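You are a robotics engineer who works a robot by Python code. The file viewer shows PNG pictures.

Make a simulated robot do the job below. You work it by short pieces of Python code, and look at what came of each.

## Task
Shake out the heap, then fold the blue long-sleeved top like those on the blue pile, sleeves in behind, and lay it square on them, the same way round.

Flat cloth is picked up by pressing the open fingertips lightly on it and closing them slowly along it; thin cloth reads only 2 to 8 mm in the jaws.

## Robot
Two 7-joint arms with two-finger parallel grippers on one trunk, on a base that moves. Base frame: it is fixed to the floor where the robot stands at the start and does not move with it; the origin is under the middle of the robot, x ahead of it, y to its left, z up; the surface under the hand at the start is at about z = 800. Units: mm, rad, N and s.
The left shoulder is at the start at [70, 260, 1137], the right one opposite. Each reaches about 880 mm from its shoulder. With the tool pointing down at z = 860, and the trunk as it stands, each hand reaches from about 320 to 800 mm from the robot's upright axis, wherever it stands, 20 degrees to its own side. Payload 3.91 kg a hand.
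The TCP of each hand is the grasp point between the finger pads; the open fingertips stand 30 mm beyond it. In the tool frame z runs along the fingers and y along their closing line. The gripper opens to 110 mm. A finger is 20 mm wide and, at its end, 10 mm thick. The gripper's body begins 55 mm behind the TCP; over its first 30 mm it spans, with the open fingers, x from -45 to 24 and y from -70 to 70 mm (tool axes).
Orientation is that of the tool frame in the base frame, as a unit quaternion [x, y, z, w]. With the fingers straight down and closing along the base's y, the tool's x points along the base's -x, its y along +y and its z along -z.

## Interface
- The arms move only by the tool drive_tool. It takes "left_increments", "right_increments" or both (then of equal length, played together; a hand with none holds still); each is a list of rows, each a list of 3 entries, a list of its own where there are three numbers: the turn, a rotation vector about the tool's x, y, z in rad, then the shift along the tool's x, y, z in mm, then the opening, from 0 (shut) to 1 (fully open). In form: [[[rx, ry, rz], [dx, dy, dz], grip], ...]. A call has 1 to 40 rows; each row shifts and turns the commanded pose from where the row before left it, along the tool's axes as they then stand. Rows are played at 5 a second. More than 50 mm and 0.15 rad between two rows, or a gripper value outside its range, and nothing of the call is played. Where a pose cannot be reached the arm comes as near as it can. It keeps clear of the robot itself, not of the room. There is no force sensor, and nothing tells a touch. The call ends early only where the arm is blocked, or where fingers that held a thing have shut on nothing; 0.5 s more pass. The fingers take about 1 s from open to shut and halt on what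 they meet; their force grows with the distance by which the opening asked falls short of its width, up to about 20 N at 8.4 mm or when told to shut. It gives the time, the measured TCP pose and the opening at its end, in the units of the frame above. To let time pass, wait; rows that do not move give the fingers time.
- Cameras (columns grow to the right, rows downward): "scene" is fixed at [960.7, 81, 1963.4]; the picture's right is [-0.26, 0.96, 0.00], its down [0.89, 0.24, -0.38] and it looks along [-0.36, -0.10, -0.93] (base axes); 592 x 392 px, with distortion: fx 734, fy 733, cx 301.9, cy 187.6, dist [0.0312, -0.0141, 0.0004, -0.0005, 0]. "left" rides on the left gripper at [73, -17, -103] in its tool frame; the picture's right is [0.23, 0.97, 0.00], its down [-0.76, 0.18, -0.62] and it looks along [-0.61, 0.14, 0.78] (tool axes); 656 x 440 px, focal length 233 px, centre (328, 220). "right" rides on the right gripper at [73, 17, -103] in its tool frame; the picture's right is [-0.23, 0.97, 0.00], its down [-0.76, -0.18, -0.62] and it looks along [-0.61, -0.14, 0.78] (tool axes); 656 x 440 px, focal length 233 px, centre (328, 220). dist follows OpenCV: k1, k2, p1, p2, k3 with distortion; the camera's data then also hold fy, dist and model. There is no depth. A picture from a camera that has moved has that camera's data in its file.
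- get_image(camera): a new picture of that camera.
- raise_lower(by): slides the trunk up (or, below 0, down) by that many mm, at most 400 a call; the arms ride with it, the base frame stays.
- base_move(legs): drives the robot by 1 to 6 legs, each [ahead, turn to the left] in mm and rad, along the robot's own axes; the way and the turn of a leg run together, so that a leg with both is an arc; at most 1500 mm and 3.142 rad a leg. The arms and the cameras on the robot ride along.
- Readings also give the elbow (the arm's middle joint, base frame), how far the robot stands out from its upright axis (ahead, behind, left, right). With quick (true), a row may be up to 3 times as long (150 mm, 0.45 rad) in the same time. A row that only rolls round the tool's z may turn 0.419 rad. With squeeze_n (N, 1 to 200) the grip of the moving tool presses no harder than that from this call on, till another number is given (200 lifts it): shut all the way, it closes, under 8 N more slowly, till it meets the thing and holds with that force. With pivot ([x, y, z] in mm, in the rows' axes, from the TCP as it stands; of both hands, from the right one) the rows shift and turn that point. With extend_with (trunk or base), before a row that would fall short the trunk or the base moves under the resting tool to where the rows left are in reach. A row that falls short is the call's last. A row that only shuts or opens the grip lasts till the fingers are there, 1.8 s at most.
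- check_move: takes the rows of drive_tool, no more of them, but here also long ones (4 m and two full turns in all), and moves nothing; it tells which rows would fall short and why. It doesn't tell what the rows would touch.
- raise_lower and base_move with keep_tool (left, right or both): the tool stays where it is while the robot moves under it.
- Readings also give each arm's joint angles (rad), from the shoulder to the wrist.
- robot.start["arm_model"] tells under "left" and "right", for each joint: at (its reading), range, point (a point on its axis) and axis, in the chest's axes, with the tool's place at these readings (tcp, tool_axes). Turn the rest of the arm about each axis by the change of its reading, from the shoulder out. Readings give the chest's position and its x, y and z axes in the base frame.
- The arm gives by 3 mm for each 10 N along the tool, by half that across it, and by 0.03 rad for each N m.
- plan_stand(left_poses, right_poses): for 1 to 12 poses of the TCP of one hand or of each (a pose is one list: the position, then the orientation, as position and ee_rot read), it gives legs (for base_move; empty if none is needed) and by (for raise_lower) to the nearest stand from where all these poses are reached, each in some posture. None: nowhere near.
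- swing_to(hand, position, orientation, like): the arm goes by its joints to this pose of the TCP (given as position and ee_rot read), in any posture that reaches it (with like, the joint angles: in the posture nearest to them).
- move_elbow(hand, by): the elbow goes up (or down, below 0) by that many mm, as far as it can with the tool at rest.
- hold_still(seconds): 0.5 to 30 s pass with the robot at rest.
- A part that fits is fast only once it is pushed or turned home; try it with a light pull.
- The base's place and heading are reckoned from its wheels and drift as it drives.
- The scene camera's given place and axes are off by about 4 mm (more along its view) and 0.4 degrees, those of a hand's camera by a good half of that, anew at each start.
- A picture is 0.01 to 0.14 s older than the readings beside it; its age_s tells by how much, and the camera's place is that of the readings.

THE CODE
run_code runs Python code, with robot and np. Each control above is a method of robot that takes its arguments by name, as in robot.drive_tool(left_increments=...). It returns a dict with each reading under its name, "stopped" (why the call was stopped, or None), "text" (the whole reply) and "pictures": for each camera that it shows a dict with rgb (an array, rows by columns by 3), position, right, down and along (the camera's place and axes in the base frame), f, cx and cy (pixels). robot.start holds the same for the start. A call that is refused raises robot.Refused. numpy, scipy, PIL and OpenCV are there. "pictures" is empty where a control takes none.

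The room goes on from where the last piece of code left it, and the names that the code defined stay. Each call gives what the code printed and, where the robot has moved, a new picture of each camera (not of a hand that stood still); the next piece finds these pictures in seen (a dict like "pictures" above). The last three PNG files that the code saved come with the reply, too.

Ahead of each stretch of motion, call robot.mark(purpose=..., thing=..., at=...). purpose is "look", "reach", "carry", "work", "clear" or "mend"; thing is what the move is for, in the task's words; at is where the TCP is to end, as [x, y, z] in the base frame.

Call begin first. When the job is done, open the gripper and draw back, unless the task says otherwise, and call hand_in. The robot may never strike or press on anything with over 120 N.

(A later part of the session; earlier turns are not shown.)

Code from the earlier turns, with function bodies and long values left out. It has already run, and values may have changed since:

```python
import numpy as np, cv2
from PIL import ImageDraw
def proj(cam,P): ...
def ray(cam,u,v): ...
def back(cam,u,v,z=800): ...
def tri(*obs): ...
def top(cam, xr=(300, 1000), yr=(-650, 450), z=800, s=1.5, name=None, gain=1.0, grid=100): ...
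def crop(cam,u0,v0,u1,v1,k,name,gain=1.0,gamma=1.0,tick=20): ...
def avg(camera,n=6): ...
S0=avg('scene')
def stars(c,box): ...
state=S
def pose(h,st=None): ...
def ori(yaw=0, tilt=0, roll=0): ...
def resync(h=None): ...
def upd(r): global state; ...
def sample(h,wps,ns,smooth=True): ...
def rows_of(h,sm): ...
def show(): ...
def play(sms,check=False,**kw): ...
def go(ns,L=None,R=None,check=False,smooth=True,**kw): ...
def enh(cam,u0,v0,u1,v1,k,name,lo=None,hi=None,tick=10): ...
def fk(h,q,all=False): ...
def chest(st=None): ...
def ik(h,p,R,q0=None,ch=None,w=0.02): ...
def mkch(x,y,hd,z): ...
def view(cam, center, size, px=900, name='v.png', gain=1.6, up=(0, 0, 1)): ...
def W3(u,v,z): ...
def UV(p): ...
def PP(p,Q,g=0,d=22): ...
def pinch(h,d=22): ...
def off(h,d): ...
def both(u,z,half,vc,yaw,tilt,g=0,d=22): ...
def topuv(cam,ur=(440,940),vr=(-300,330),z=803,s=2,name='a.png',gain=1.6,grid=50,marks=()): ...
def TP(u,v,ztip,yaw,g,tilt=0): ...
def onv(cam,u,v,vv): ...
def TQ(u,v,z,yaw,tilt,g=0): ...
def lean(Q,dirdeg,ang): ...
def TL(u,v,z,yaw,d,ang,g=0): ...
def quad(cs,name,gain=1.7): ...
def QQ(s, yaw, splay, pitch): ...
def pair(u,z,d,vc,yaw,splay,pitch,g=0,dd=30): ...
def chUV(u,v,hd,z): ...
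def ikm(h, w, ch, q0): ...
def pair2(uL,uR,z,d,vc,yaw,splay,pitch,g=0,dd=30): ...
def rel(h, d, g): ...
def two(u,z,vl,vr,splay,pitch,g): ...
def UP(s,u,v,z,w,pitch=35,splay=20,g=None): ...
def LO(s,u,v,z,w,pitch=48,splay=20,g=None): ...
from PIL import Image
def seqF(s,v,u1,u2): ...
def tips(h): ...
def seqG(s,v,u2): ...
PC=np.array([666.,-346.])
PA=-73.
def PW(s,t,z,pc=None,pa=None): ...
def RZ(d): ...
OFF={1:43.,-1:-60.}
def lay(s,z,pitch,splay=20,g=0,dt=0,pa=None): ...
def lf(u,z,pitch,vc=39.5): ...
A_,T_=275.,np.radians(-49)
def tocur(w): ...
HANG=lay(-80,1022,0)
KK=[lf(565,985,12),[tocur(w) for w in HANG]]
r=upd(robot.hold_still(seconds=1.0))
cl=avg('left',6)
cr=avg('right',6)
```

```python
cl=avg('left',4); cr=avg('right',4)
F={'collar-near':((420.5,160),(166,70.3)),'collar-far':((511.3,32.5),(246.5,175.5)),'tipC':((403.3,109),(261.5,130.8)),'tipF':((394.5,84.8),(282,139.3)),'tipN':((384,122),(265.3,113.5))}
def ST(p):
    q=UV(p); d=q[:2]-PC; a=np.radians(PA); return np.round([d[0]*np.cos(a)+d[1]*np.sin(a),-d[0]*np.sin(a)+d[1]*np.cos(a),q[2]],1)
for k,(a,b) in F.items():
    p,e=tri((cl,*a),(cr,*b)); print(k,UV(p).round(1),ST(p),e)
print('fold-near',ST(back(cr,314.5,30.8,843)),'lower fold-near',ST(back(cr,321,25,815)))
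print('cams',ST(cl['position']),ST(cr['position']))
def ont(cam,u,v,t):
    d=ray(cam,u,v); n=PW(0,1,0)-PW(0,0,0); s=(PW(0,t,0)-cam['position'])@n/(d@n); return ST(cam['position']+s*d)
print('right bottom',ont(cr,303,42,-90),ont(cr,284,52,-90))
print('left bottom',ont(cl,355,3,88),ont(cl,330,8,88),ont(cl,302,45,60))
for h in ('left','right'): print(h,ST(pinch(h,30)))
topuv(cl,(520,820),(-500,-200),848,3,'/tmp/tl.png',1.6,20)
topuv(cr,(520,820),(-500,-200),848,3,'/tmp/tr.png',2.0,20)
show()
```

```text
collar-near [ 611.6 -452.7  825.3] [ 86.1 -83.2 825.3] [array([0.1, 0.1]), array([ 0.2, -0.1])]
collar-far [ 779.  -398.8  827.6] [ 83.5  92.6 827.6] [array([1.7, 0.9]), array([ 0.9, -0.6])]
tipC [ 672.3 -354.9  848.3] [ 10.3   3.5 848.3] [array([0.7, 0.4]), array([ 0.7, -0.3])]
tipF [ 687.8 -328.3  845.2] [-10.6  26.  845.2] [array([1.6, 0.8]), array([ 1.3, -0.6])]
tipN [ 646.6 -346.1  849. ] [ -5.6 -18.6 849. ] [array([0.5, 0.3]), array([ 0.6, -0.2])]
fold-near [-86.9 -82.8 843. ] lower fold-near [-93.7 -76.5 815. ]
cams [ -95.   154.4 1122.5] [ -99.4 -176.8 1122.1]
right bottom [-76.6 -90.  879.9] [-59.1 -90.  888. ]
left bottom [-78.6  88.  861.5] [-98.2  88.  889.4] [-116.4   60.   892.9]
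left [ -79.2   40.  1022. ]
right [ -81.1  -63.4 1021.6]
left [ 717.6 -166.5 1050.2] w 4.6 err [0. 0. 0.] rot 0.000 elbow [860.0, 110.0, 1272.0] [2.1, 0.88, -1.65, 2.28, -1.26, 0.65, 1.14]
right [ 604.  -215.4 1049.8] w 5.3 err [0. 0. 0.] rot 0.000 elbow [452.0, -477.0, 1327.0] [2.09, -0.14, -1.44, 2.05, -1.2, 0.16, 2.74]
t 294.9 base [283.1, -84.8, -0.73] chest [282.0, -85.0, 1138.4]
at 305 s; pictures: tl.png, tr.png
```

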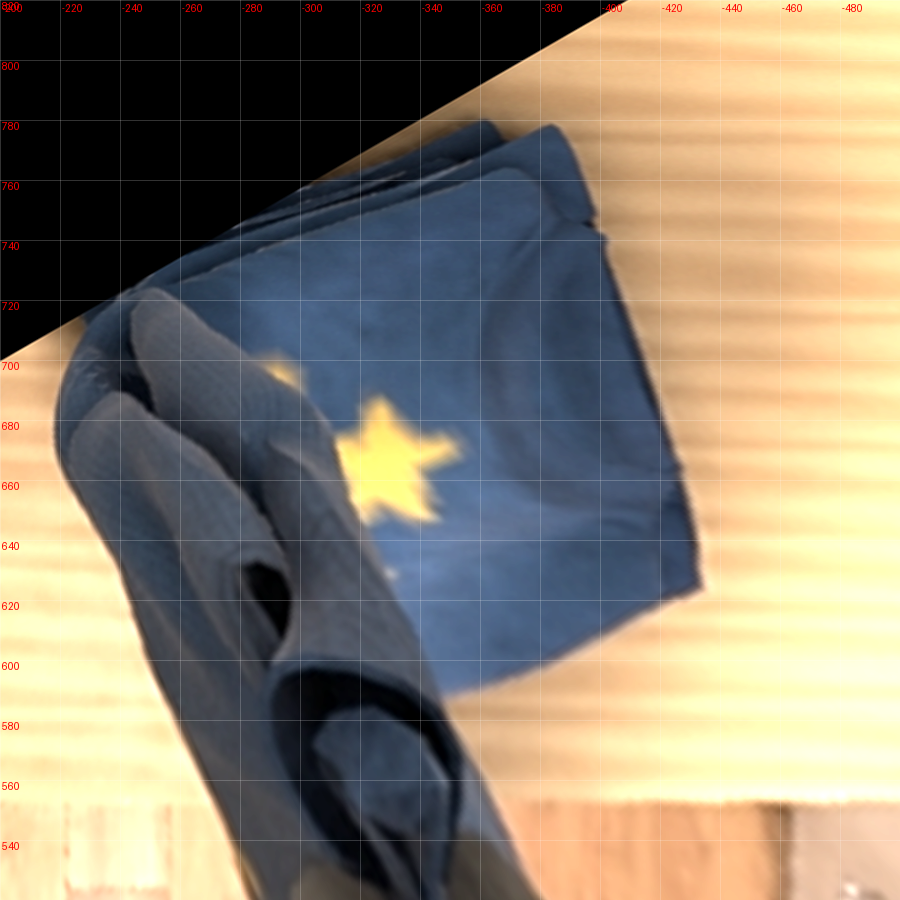

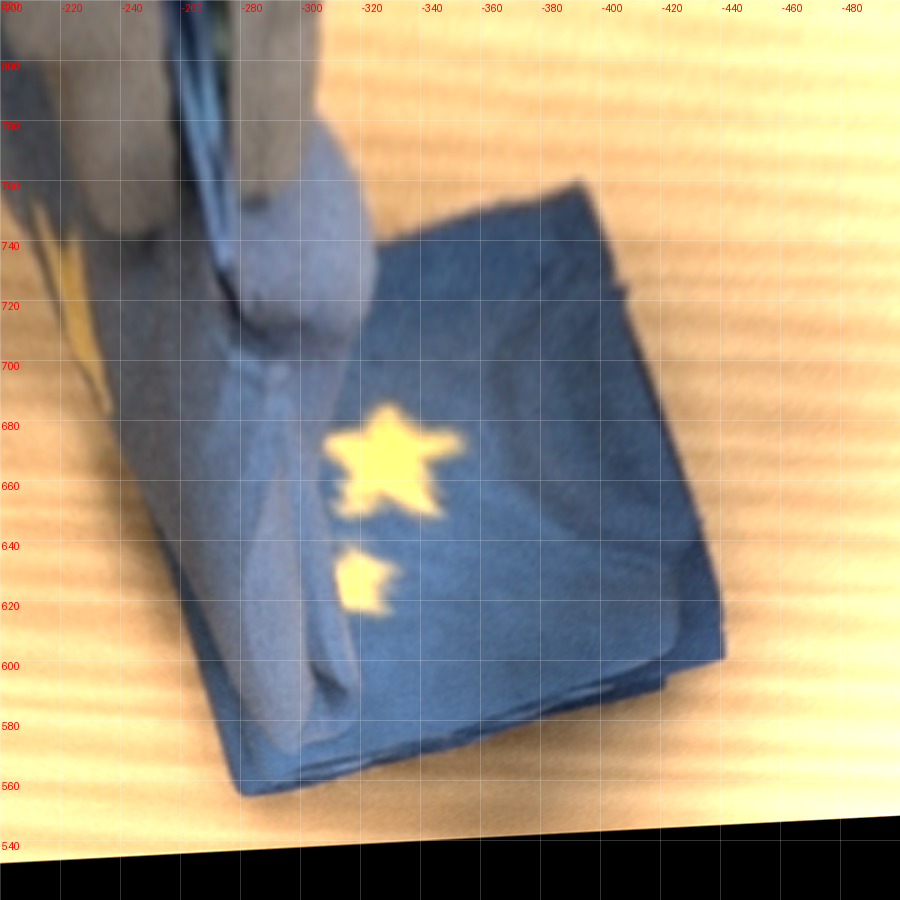

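```python
PC=UV(PW(-3,5,0))[:2]; PA=-72.5; OFF={1:43.5,-1:-59.5}; print(PC)
K=[lay(-72,1003,-12),lay(-22,984,-25),lay(18,955,-30)]
r=go([4,4,4],L=[k[0] for k in K],R=[k[1] for k in K],check=True)
if 'every row' in r['text']:
    robot.mark(purpose='carry',thing='folded blue top onto the blue pile',at=[float(x) for x in lay(62,864,-30)[0][0]])
    r=go([4,4,4],L=[k[0] for k in K],R=[k[1] for k in K]); print(r['stopped']); show()
    cl=avg('left',3); cr=avg('right',3)
    view(cl,PW(-35,60,880),280,800,'/tmp/v_left.png',1.8)
    view(cr,PW(-35,-60,880),280,800,'/tmp/v_right.png',2.0)
```

```text
[ 669.9 -341.7]
rows 12 max 18 mm 0.06 rad: every row is in reach
None
left [ 770.4 -261.2  979.7] w 4.6 err [ 0.5 -0.2  0.3] rot 0.005 elbow [815.0, -101.0, 1290.0] [2.05, 0.29, -2.28, 1.5, -1.25, 1.09, 0.71]
right [ 657.7 -313.7  979.2] w 5.3 err [-0.1 -1.  -0.2] rot 0.006 elbow [421.0, -597.0, 1190.0] [1.71, 0.16, -1.56, 1.71, -1.01, 0.42, 2.22]
t 312.1 base [283.3, -85.0, -0.73] chest [282.1, -85.4, 1138.5]
at 313 s; pictures: scene, right, left, v_left.png, v_right.png
```

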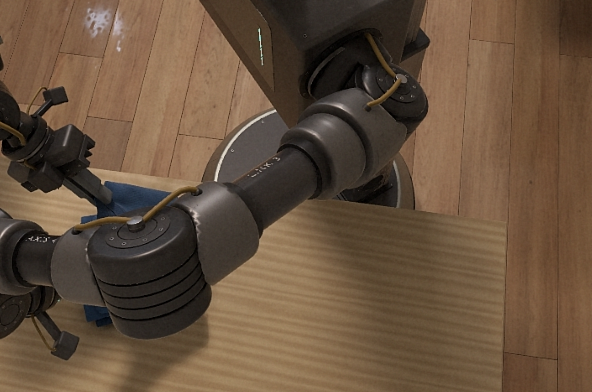

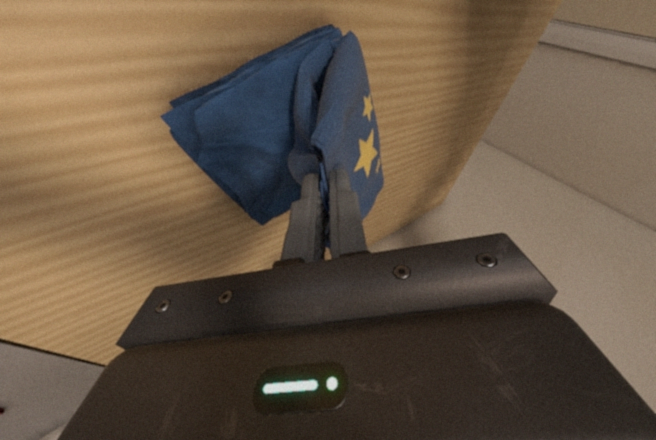

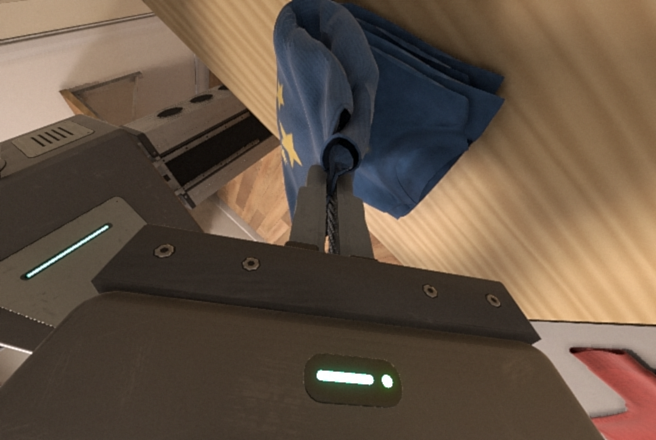

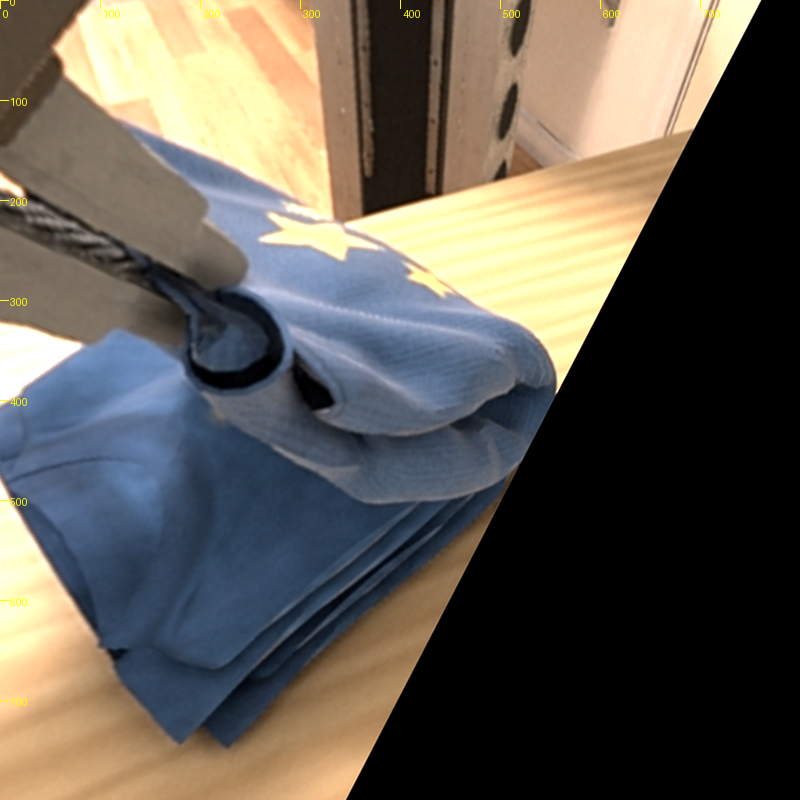

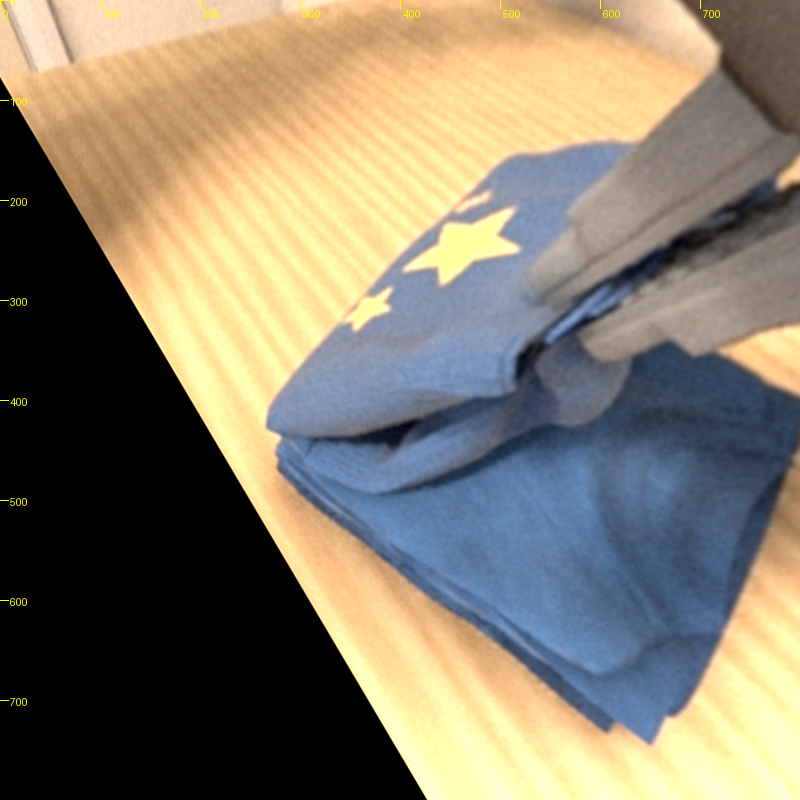

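```python
K=[lay(47,914,-33),lay(62,866,-35)]
r=go([4,5],L=[k[0] for k in K],R=[k[1] for k in K],check=True)
if 'every row' in r['text']:
    r=go([4,5],L=[k[0] for k in K],R=[k[1] for k in K]); print(r['stopped']); show()
    cl=avg('left',4); cr=avg('right',4)
    view(cl,PW(10,70,855),260,900,'/tmp/v_left.png',1.8)
    view(cr,PW(10,-70,855),260,900,'/tmp/v_right.png',2.0)
```

```text
rows 9 max 16 mm 0.02 rad: every row is in reach
None
left [ 789.  -303.6  889.7] w 4.6 err [-0.2 -0.7  0.6] rot 0.006 elbow [781.0, -191.0, 1213.0] [1.84, 0.03, -2.55, 1.11, -1.18, 1.28, 0.55]
right [ 677.2 -354.8  889.4] w 5.3 err [ 0.2 -0.2  0.3] rot 0.004 elbow [423.0, -600.0, 1133.0] [1.57, 0.16, -1.7, 1.49, -0.94, 0.5, 1.98]
t 319.5 base [283.3, -85.0, -0.73] chest [281.6, -85.3, 1137.8]
at 321 s; pictures: scene, right, left, v_left.png, v_right.png
```

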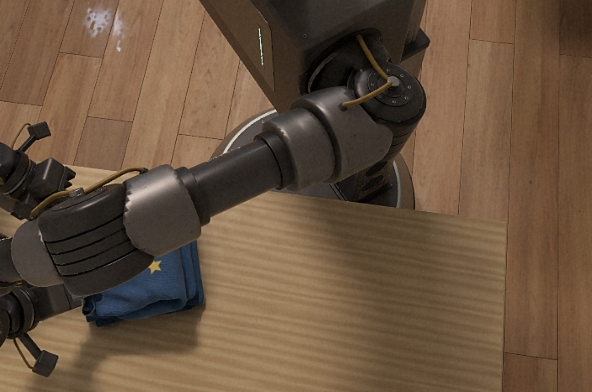

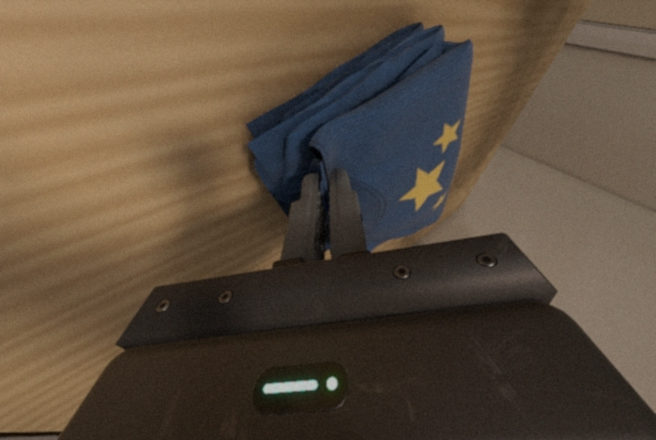

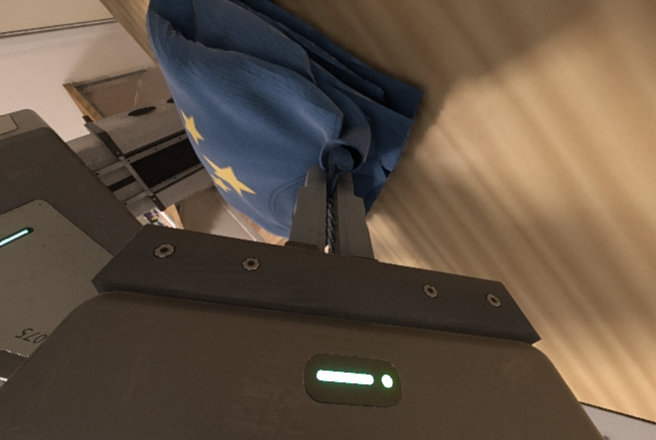

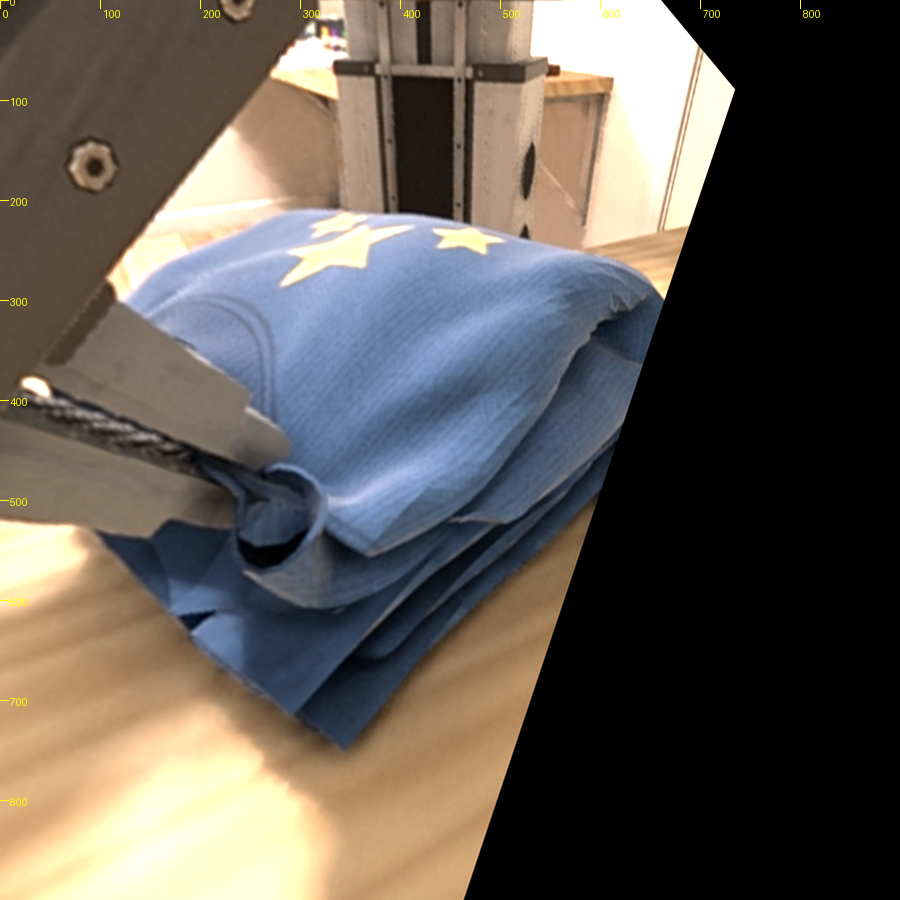

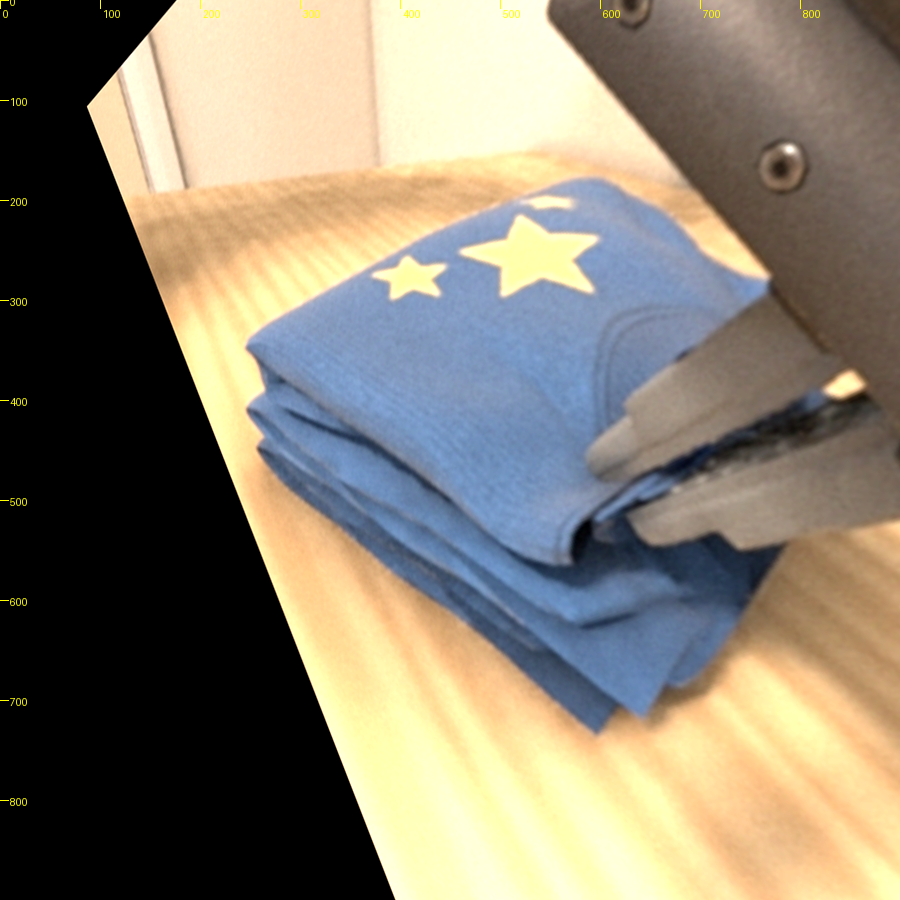

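```python
vl=view(cl,PW(10,70,855),260,900,None,1.8); vr_=view(cr,PW(10,-70,855),260,900,None,2.0)
for k,(a,b) in {'big':((345,250),(537,258)),'far':((467,240),(549,203)),'near':((338,224),(410,278)),'tipC':((280,286),(601,235))}.items():
    p,e=tri((vl,*a),(vr_,*b)); print(k,ST(p),e)
sc=avg('scene',8)
crop(sc,70,215,220,345,7,'/tmp/s.png',2.2)
print('scene far star',tri((sc,154.5,266.5),(vl,467,240),(vr_,549,203)), ST(tri((sc,154.5,266.5),(vl,467,240),(vr_,549,203))[0]))
print('right fold corner',ont(vr_,246,346,-88),'pile',ont(vr_,246,410,-86),'shoulder',ont(vr_,572,565,-88))
print('pile corners', ST(back(vr_,645,717,826)),ST(back(vl,297,713,827)))
```

```text
big [-13.4  -0.6 888.9] [array([-0.8,  2.5]), array([-0.8, -2.4])]
far [-34.7  36.1 896. ] [array([-0.2,  0.8]), array([-0.2, -0.6])]
near [-38.9 -36.7 884.7] [array([-0.1,  0.5]), array([-0.2, -0.6])]
tipC [ 11.9   4.1 893.4] [array([  7.3, -22.6]), array([ 9. , 20.8])]
scene far star (array([ 724.7, -210.2,  896.8]), [array([1.3, 1.3]), array([-8.6, -2.1]), array([ 0.4, -1. ])]) [-33.   34.  896.8]
right fold corner [-62.6 -88.  870.2] pile [-77.2 -86.  838.5] shoulder [ 62.8 -88.  859.8]
pile corners [ 86.9 -87.2 826. ] [ 80.7  86.6 827. ]
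at 322 s; pictures: s.png
```

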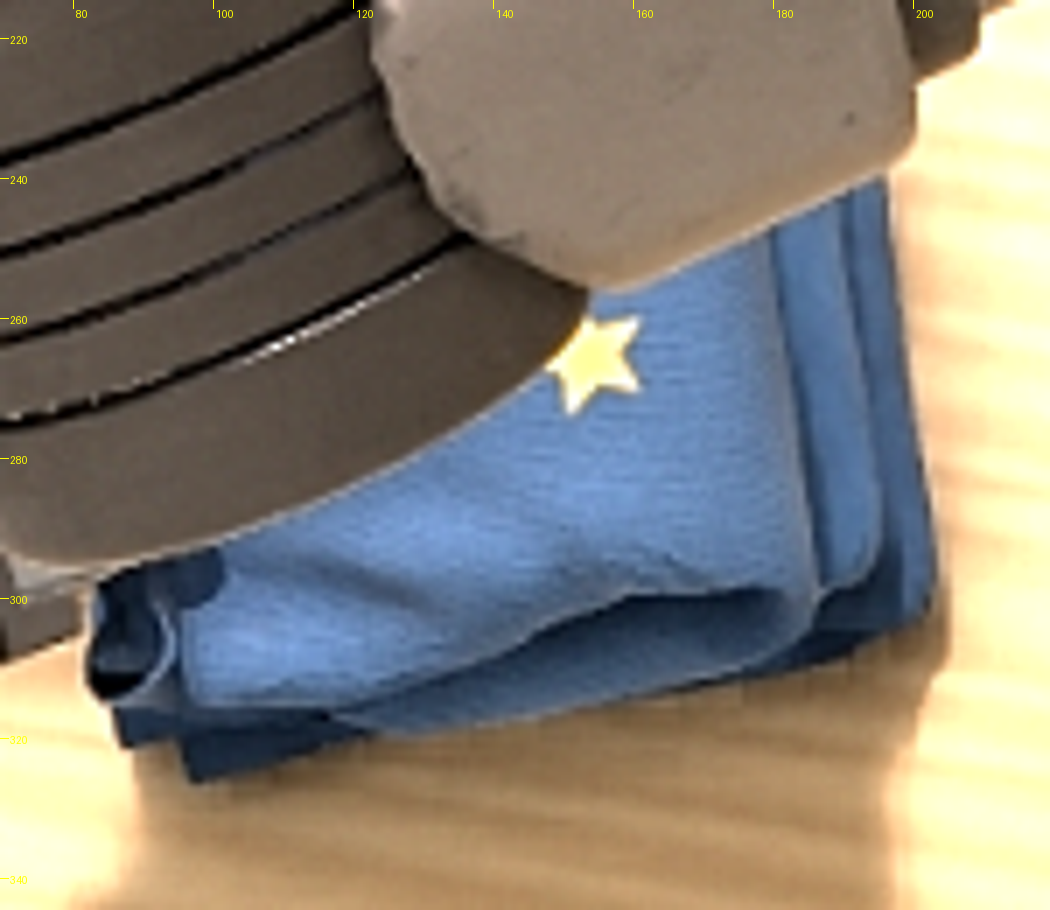

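```python
def layw(s,z,pitch,w,w0=5,splay=20):
    d=(w-w0)/2; return lay(s+d*np.cos(np.radians(pitch)),z+d*np.sin(np.radians(pitch)),pitch,splay,w/110)
K=[layw(62,865,-35,16),layw(63,867,-33,28),layw(80,893,-28,34),lay(72,935,-15,20,34/110)]
ns=[3,3,4,4]
r=go(ns,L=[k[0] for k in K],R=[k[1] for k in K],check=True)
if 'every row' in r['text']:
    robot.mark(purpose='clear',thing='folded blue top',at=[float(x) for x in K[-1][0][0]])
    r=go(ns,L=[k[0] for k in K],R=[k[1] for k in K]); print(r['stopped']); show()
    cl=avg('left',4); cr=avg('right',4)
    vl=view(cl,PW(10,30,860),280,900,'/tmp/v_left.png',1.8)
    vr_=view(cr,PW(10,-30,860),280,900,'/tmp/v_right.png',2.0)
```

```text
rows 14 max 18 mm 0.07 rad: every row is in reach
None
left [ 790.  -304.4  962.8] w 33.8 err [ 0.3 -0.5  0.6] rot 0.005 elbow [838.0, -82.0, 1260.0] [1.95, 0.38, -2.05, 1.48, -1.24, 0.81, 0.72]
right [ 677.4 -355.6  962.7] w 34.6 err [-0.1  0.   0.5] rot 0.004 elbow [423.0, -589.0, 1215.0] [1.78, 0.13, -1.65, 1.7, -1.05, 0.27, 2.12]
t 325.7 base [283.3, -85.0, -0.73] chest [282.1, -85.1, 1138.5]
at 326 s; pictures: scene, right, left, v_left.png, v_right.png
```

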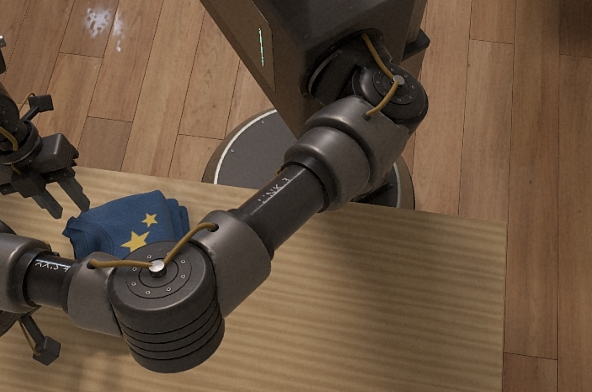

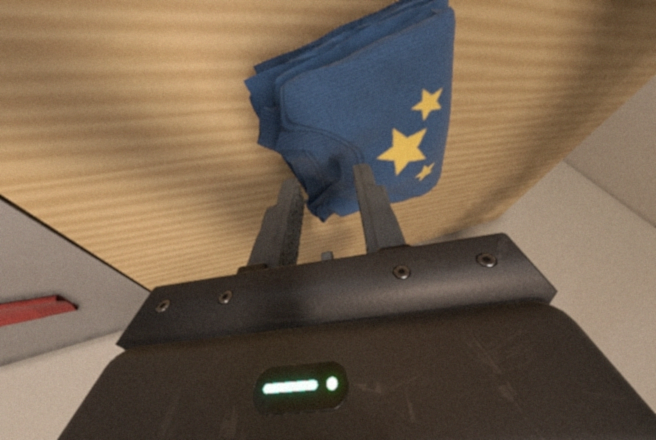

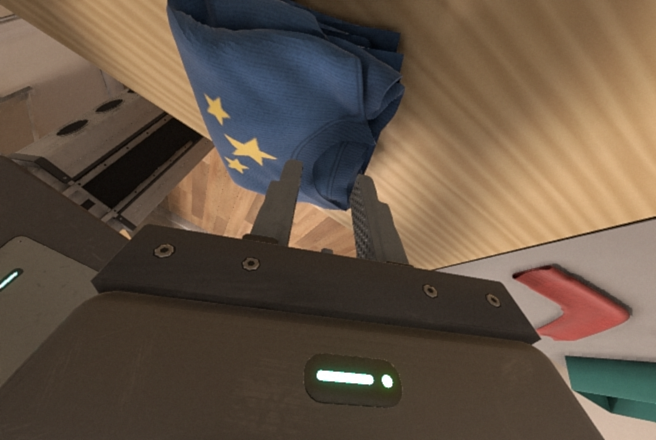

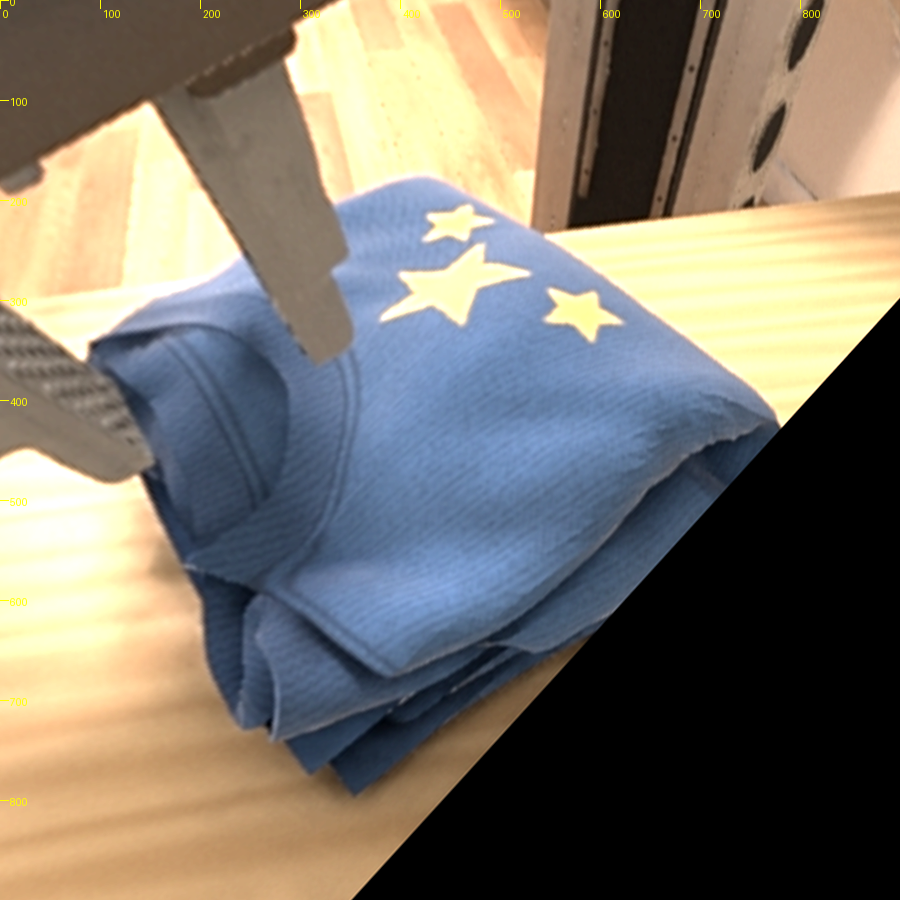

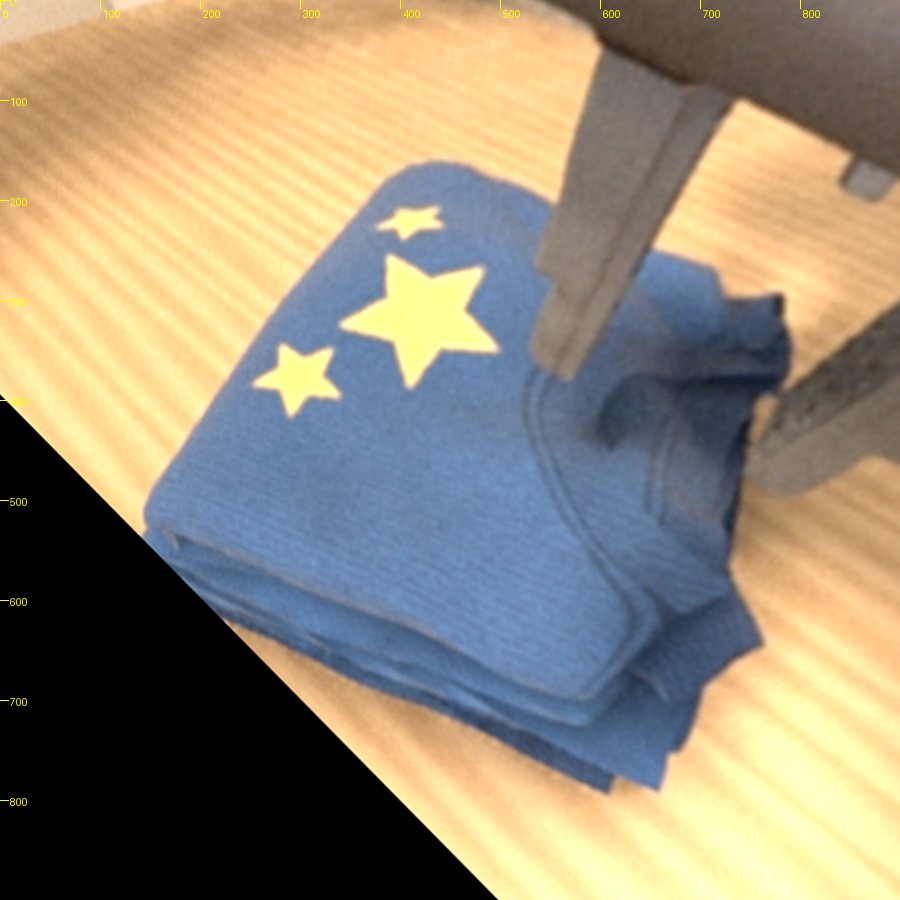

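```python
for k,(a,b) in {'big':((455,285),(420,315)),'far':((583,312),(410,221)),'near':((457,223),(297,378)),'tipC':((378,322),(487,266)),'neckN':((90,345),(668,617)),'neckF':((186,568),(762,375)),'shF':((393,675),(715,268)),'hemF':((273,741),(782,295))}.items():
    p,e=tri((vl,*a),(vr_,*b)); print(k,ST(p),e)
print('pile corners',ST(back(vr_,660,791,826)),ST(back(vl,311,774,827)))
print('hem near',ST(back(vr_,765,643,843)),'shoulder near',ST(back(vr_,590,697,858)),'fold near',ST(back(vr_,145,520,868)))
sc=avg('scene',8); crop(sc,50,175,210,275,7,'/tmp/s.png',2.2)
```

```text
big [-12.   -7.1 889.4] [array([-1.4,  1.3]), array([-1.5, -1.3])]
far [-34.5  29.5 896.1] [array([-1.,  1.]), array([-0.8, -0.9])]
near [-33.7 -43.6 884.2] [array([-0.8,  0.8]), array([-1. , -0.9])]
tipC [ 12.6   5.1 901.1] [array([ 21.5, -18.8]), array([22.4, 15.9])]
neckN [ 91.5 -63.  868.1] [array([16. , -4.7]), array([21.2,  7.2])]
neckF [ 91.7  37.5 868.4] [array([ 5.9, -2.3]), array([5. , 1.2])]
shF [ 60.8  90.2 869.1] [array([-7.1,  4. ]), array([-4.8, -1.8])]
hemF [ 88.9  89.3 865.3] [array([ 1.3, -0.7]), array([0.9, 0.2])]
pile corners [ 99.6 -87.4 826. ] [ 85.   87.3 827. ]
hem near [113.5 -42.9 843. ] shoulder near [ 75.4 -86.5 858. ] fold near [-50.6 -96.5 868. ]
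at 326 s; pictures: s.png
```

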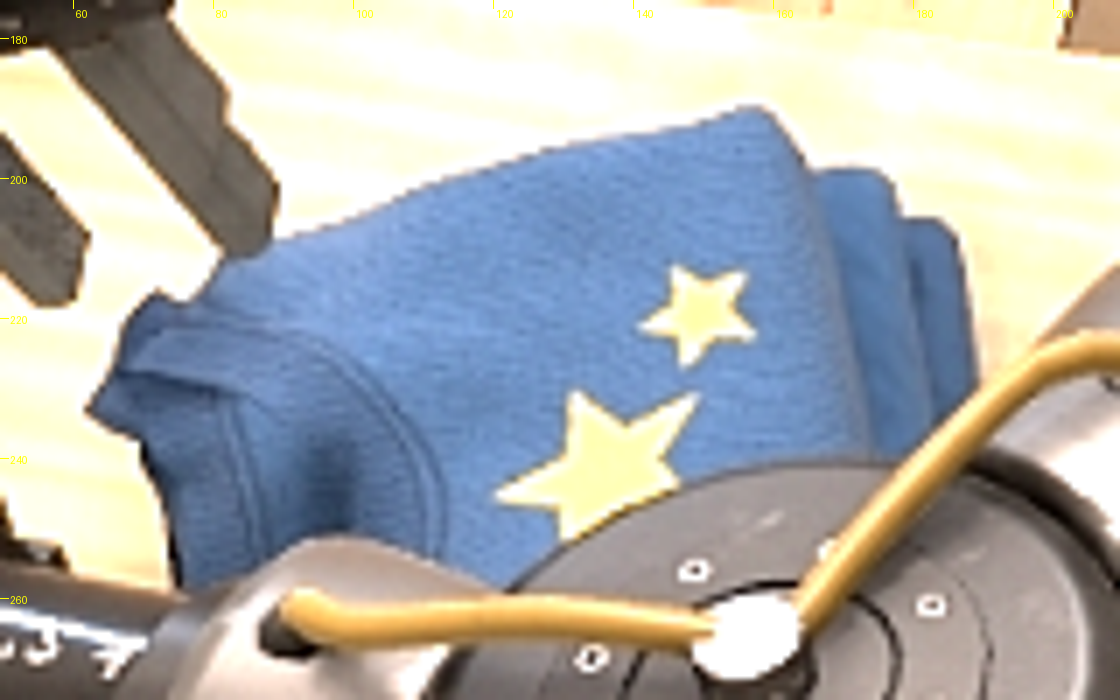

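```python
PC=UV(PW(4.5,-3,0))[:2]; PA=-68.7
def pat(s,tl,tr,z,w=45,pitch=0):
    return [PP(PW(s,t,z),RZ(PA)*QQ(k,90,20,pitch),w/110,30) for k,t in ((1,tl),(-1,tr))]
K=[pat(-32,58,-20,922),pat(-32,58,-20,868),pat(-32,58,-20,868),pat(-32,58,-20,908),pat(-30,20,-58,908),pat(-30,20,-58,867),pat(-30,20,-58,867),pat(-30,20,-58,915),pat(0,35,-50,945)]
ns=[6,5,2,3,3,5,2,4,3]
r=go(ns,L=[k[0] for k in K],R=[k[1] for k in K],check=True)
if 'every row' in r['text']:
    robot.mark(purpose='work',thing='pat the folded top flat',at=[float(x) for x in K[1][0][0]])
    r=go(ns,L=[k[0] for k in K],R=[k[1] for k in K]); print(r['stopped']); show()
    cl=avg('left',4); cr=avg('right',4)
    vl=view(cl,PW(0,20,860),280,900,'/tmp/v_left.png',1.8)
    vr_=view(cr,PW(0,-20,860),280,900,'/tmp/v_right.png',2.0)
```

```text
rows 33 max 26 mm 0.06 rad: every row is in reach
None
left [ 747.2 -238.2  973.8] w 46.0 err [ 0.6 -0.1  0.6] rot 0.003 elbow [870.0, 45.0, 1249.0] [1.98, 0.73, -1.85, 2.07, -1.1, 0.44, 1.09]
right [ 653.4 -289.1  973.5] w 43.3 err [-0.5 -0.6  0.3] rot 0.004 elbow [455.0, -534.0, 1256.0] [1.9, -0.03, -1.64, 1.92, -1.13, 0.04, 2.34]
t 332.8 base [283.3, -85.0, -0.73] chest [282.1, -85.2, 1137.5]
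at 333 s; pictures: scene, right, left, v_left.png, v_right.png
```

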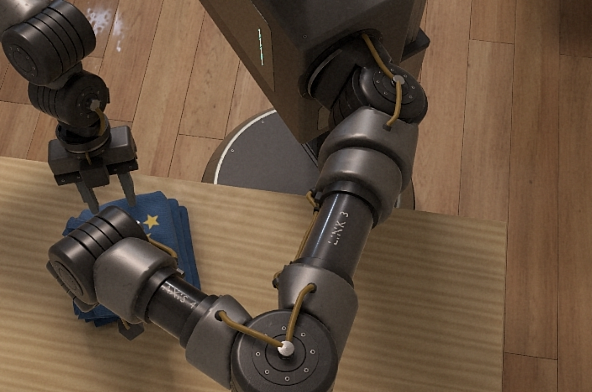

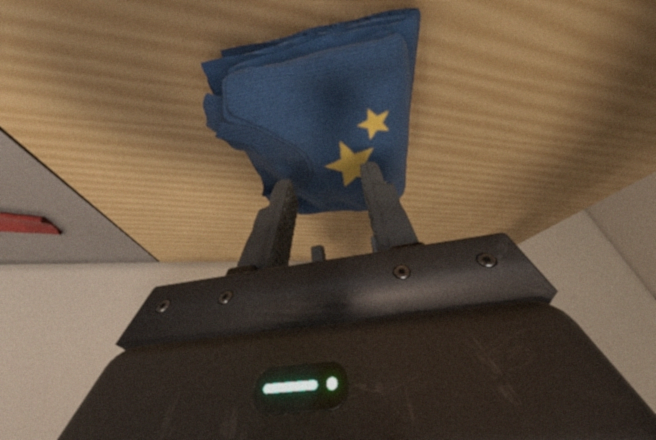

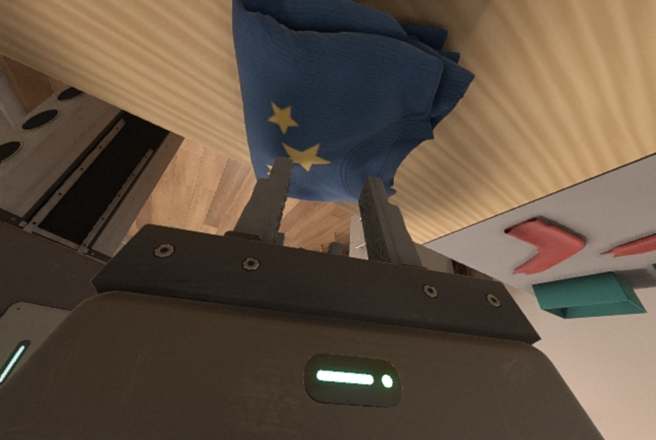

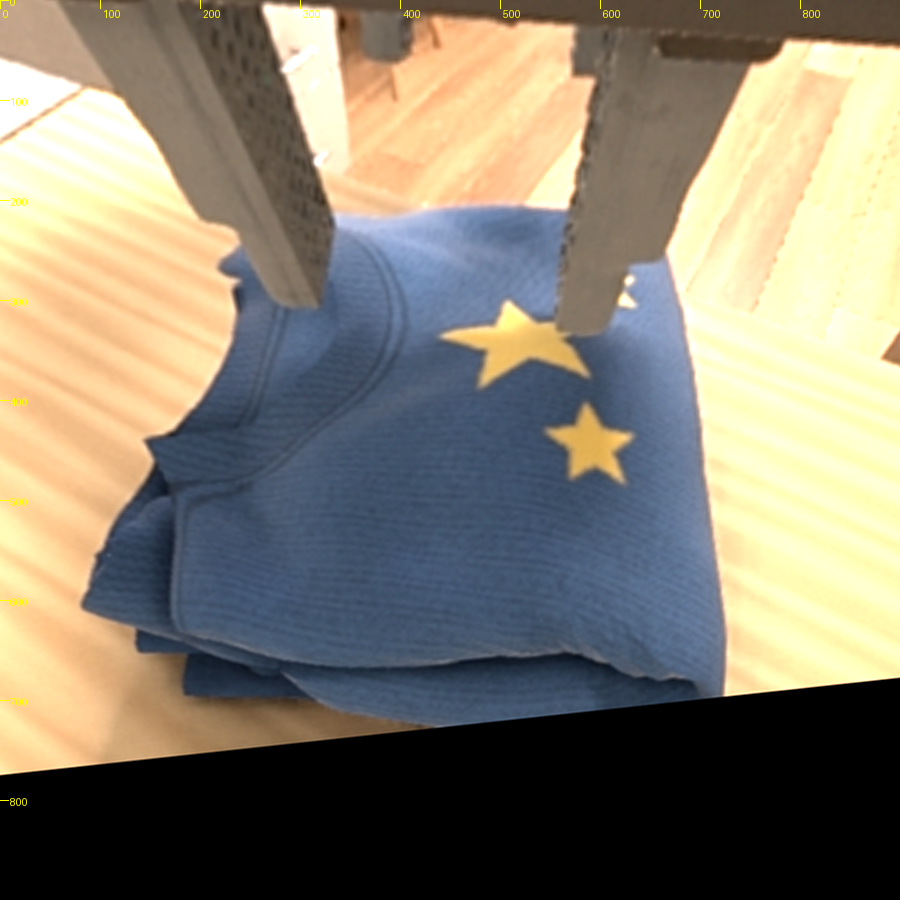

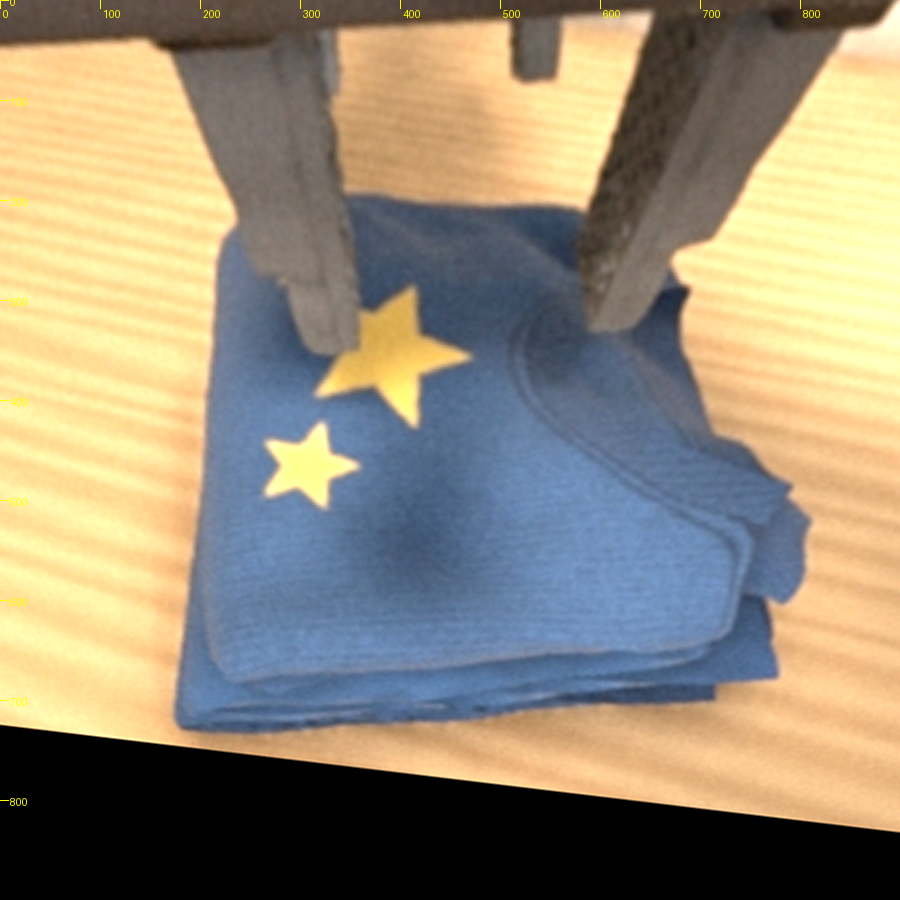

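```python
sc=avg('scene',8)
for k,(a,b) in {'tipC':((438,337),(474,356)),'tipFar':((478,389),(414,284)),'tipNearC':((507,298),(417,430)),'nearstar tip':((637,308),(263,439)),'neckF':((143,440),(690,288)),'hemN':((217,267),(811,521))}.items():
    p,e=tri((vl,*a),(vr_,*b)); print(k,ST(p),e)
print('pile corners',ST(back(vr_,779,678,826)),ST(back(vl,137,651,827)),'lower',ST(back(vr_,715,699,801)),ST(back(vl,184,695,801)),'fold near top piece',ST(back(vr_,178,718,838)))
def rect(cam,z,name,gain,half=130,k=3):
    ss=np.arange(half,-half,-1/k); S,T=np.meshgrid(ss,ss,indexing='ij')
    o=PW(0,0,z); P=o+S[...,None]*(PW(1,0,z)-o)+T[...,None]*(PW(0,1,z)-o)
    uv=proj(cam,P).astype(np.float32)
    I=Image.fromarray(np.clip(cv2.remap(cam['rgb'],uv[...,0],uv[...,1],cv2.INTER_CUBIC)*float(gain),0,255).astype(np.uint8)); D=ImageDraw.Draw(I,'RGBA')
    a=(half-85)*k;b=(half+85)*k; D.rectangle([a,a,b,b],outline=(255,0,0,200))
    for x in range(-120,121,20):
        c=(half-x)*k; D.text((c,2),str(x),fill=(255,0,0)); D.text((2,c),str(x),fill=(255,0,0)); D.line([(c,0),(c,I.height)],fill=(255,255,255,40)); D.line([(0,c),(I.width,c)],fill=(255,255,255,40))
    I.save(name); return I
rect(cl,865,'/tmp/tl.png',1.7); rect(cr,865,'/tmp/tr.png',2.0)
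crop(sc,50,175,220,345,5,'/tmp/s.png',2.2)
```

```text
tipC [  8.   -4.4 884.2] [array([-3.6, -0.8]), array([-3.7,  0.7])]
tipFar [ -7.1  21.3 892.2] [array([-3. , -0.4]), array([-2.6,  0.3])]
tipNearC [-11.3 -27.9 880.6] [array([-3. , -0.4]), array([-3.5,  0.4])]
nearstar tip [-53.4 -27.1 882. ] [array([-1. ,  0.1]), array([-1.1, -0.1])]
neckF [ 91.5  34.7 869.4] [array([-3.1, -1.3]), array([-2.5,  1.3])]
hemN [101.8 -56.8 856.5] [array([-2.4, -1.2]), array([-3.3,  1.2])]
pile corners [ 90.  -90.9 826. ] [ 88.3  84.3 827. ] lower [ 78.9 -86.7 801. ] [ 79.8  88.8 801. ] fold near top piece [-82.6 -86.1 838. ]
at 333 s; pictures: tl.png, tr.png, s.png
```

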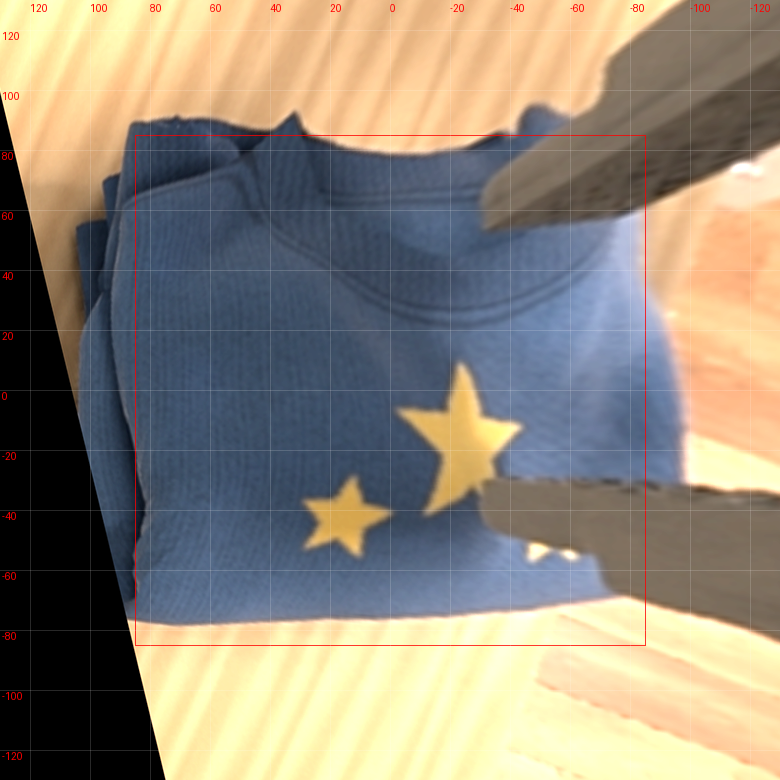

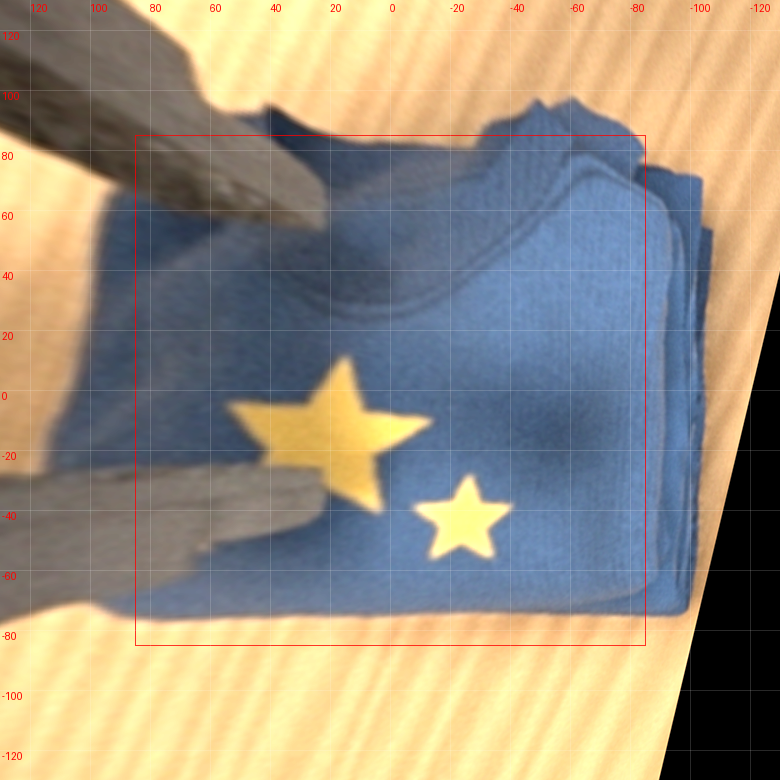

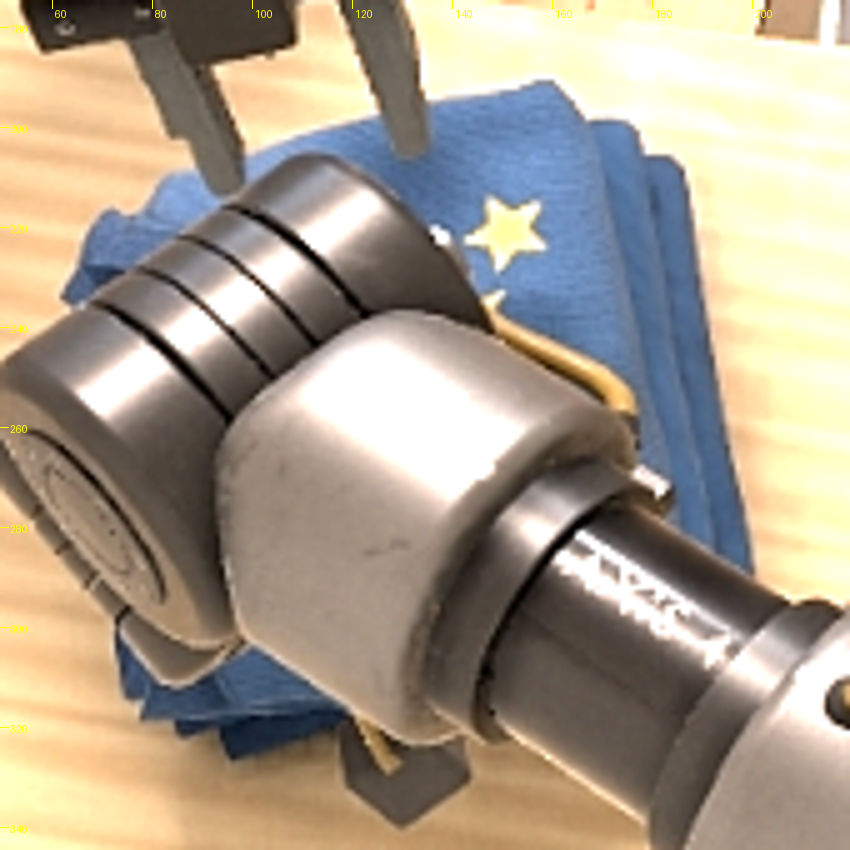

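```python
WL=[rel('left',(0,25,45),0.7),(W3(640,-60,1030),RZ(-45)*QQ(1,90,20,0),1.0)]
WR=[rel('right',(-20,-5,45),0.7),(W3(490,-440,1030),RZ(-65)*QQ(-1,90,20,0),1.0)]
r=go([3,9],L=WL,R=WR,check=True)
if 'every row' in r['text']:
    robot.mark(purpose='clear',thing='folded blue top on the pile',at=[float(x) for x in WL[-1][0]])
    r=go([3,9],L=WL,R=WR); print(r['stopped']); show()
    sc=avg('scene',10); crop(sc,50,175,220,345,5,'/tmp/s.png',2.2)
    crop(S0,50,175,220,345,5,'/tmp/s0.png',2.2)
    cl=avg('left',4); view(cl,PW(0,0,850),300,800,'/tmp/v_left.png',1.8)
```

```text
rows 12 max 37 mm 0.06 rad: left hand would fall short: row 8, 9, 10, 11, 12 (row 8: joint 4 at its end (1 is at the shoulder); short by 36.0 mm and 0.07 rad; the last pose is in reach with the trunk moved by -150.0 mm; with extend_with the robot looks for a place from which the rows are in reach)
at 333 s; pictures: scene
```

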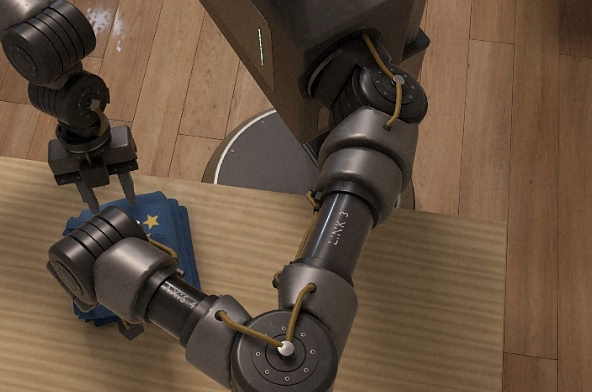

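```python
WL=[rel('left',(15,20,40),0.7),(W3(840,-70,1010),RZ(-35)*QQ(1,90,10,0),1.0)]
WR=[rel('right',(-20,-5,40),0.7),(W3(490,-440,1020),RZ(-65)*QQ(-1,90,20,0),1.0)]
r=go([3,9],L=WL,R=WR,check=True)
if 'every row' in r['text']:
    robot.mark(purpose='clear',thing='folded blue top on the pile',at=[float(x) for x in WL[-1][0]])
    r=go([3,9],L=WL,R=WR); print(r['stopped']); show()
    sc=avg('scene',10); crop(sc,50,175,220,345,5,'/tmp/s.png',2.2)
    crop(S0,50,175,220,345,5,'/tmp/s0.png',2.2)
    cl=avg('left',4); view(cl,PW(0,0,850),300,800,'/tmp/v_left.png',1.8)
```

```text
rows 12 max 39 mm 0.10 rad: left hand would fall short: row 12 (row 12: joint 3, 5 at its end (1 is at the shoulder); short by 17.0 mm and 0.035 rad; another posture of the arm reaches the last pose; with extend_with the robot looks for a place from which the rows are in reach)
at 333 s; pictures: scene
```

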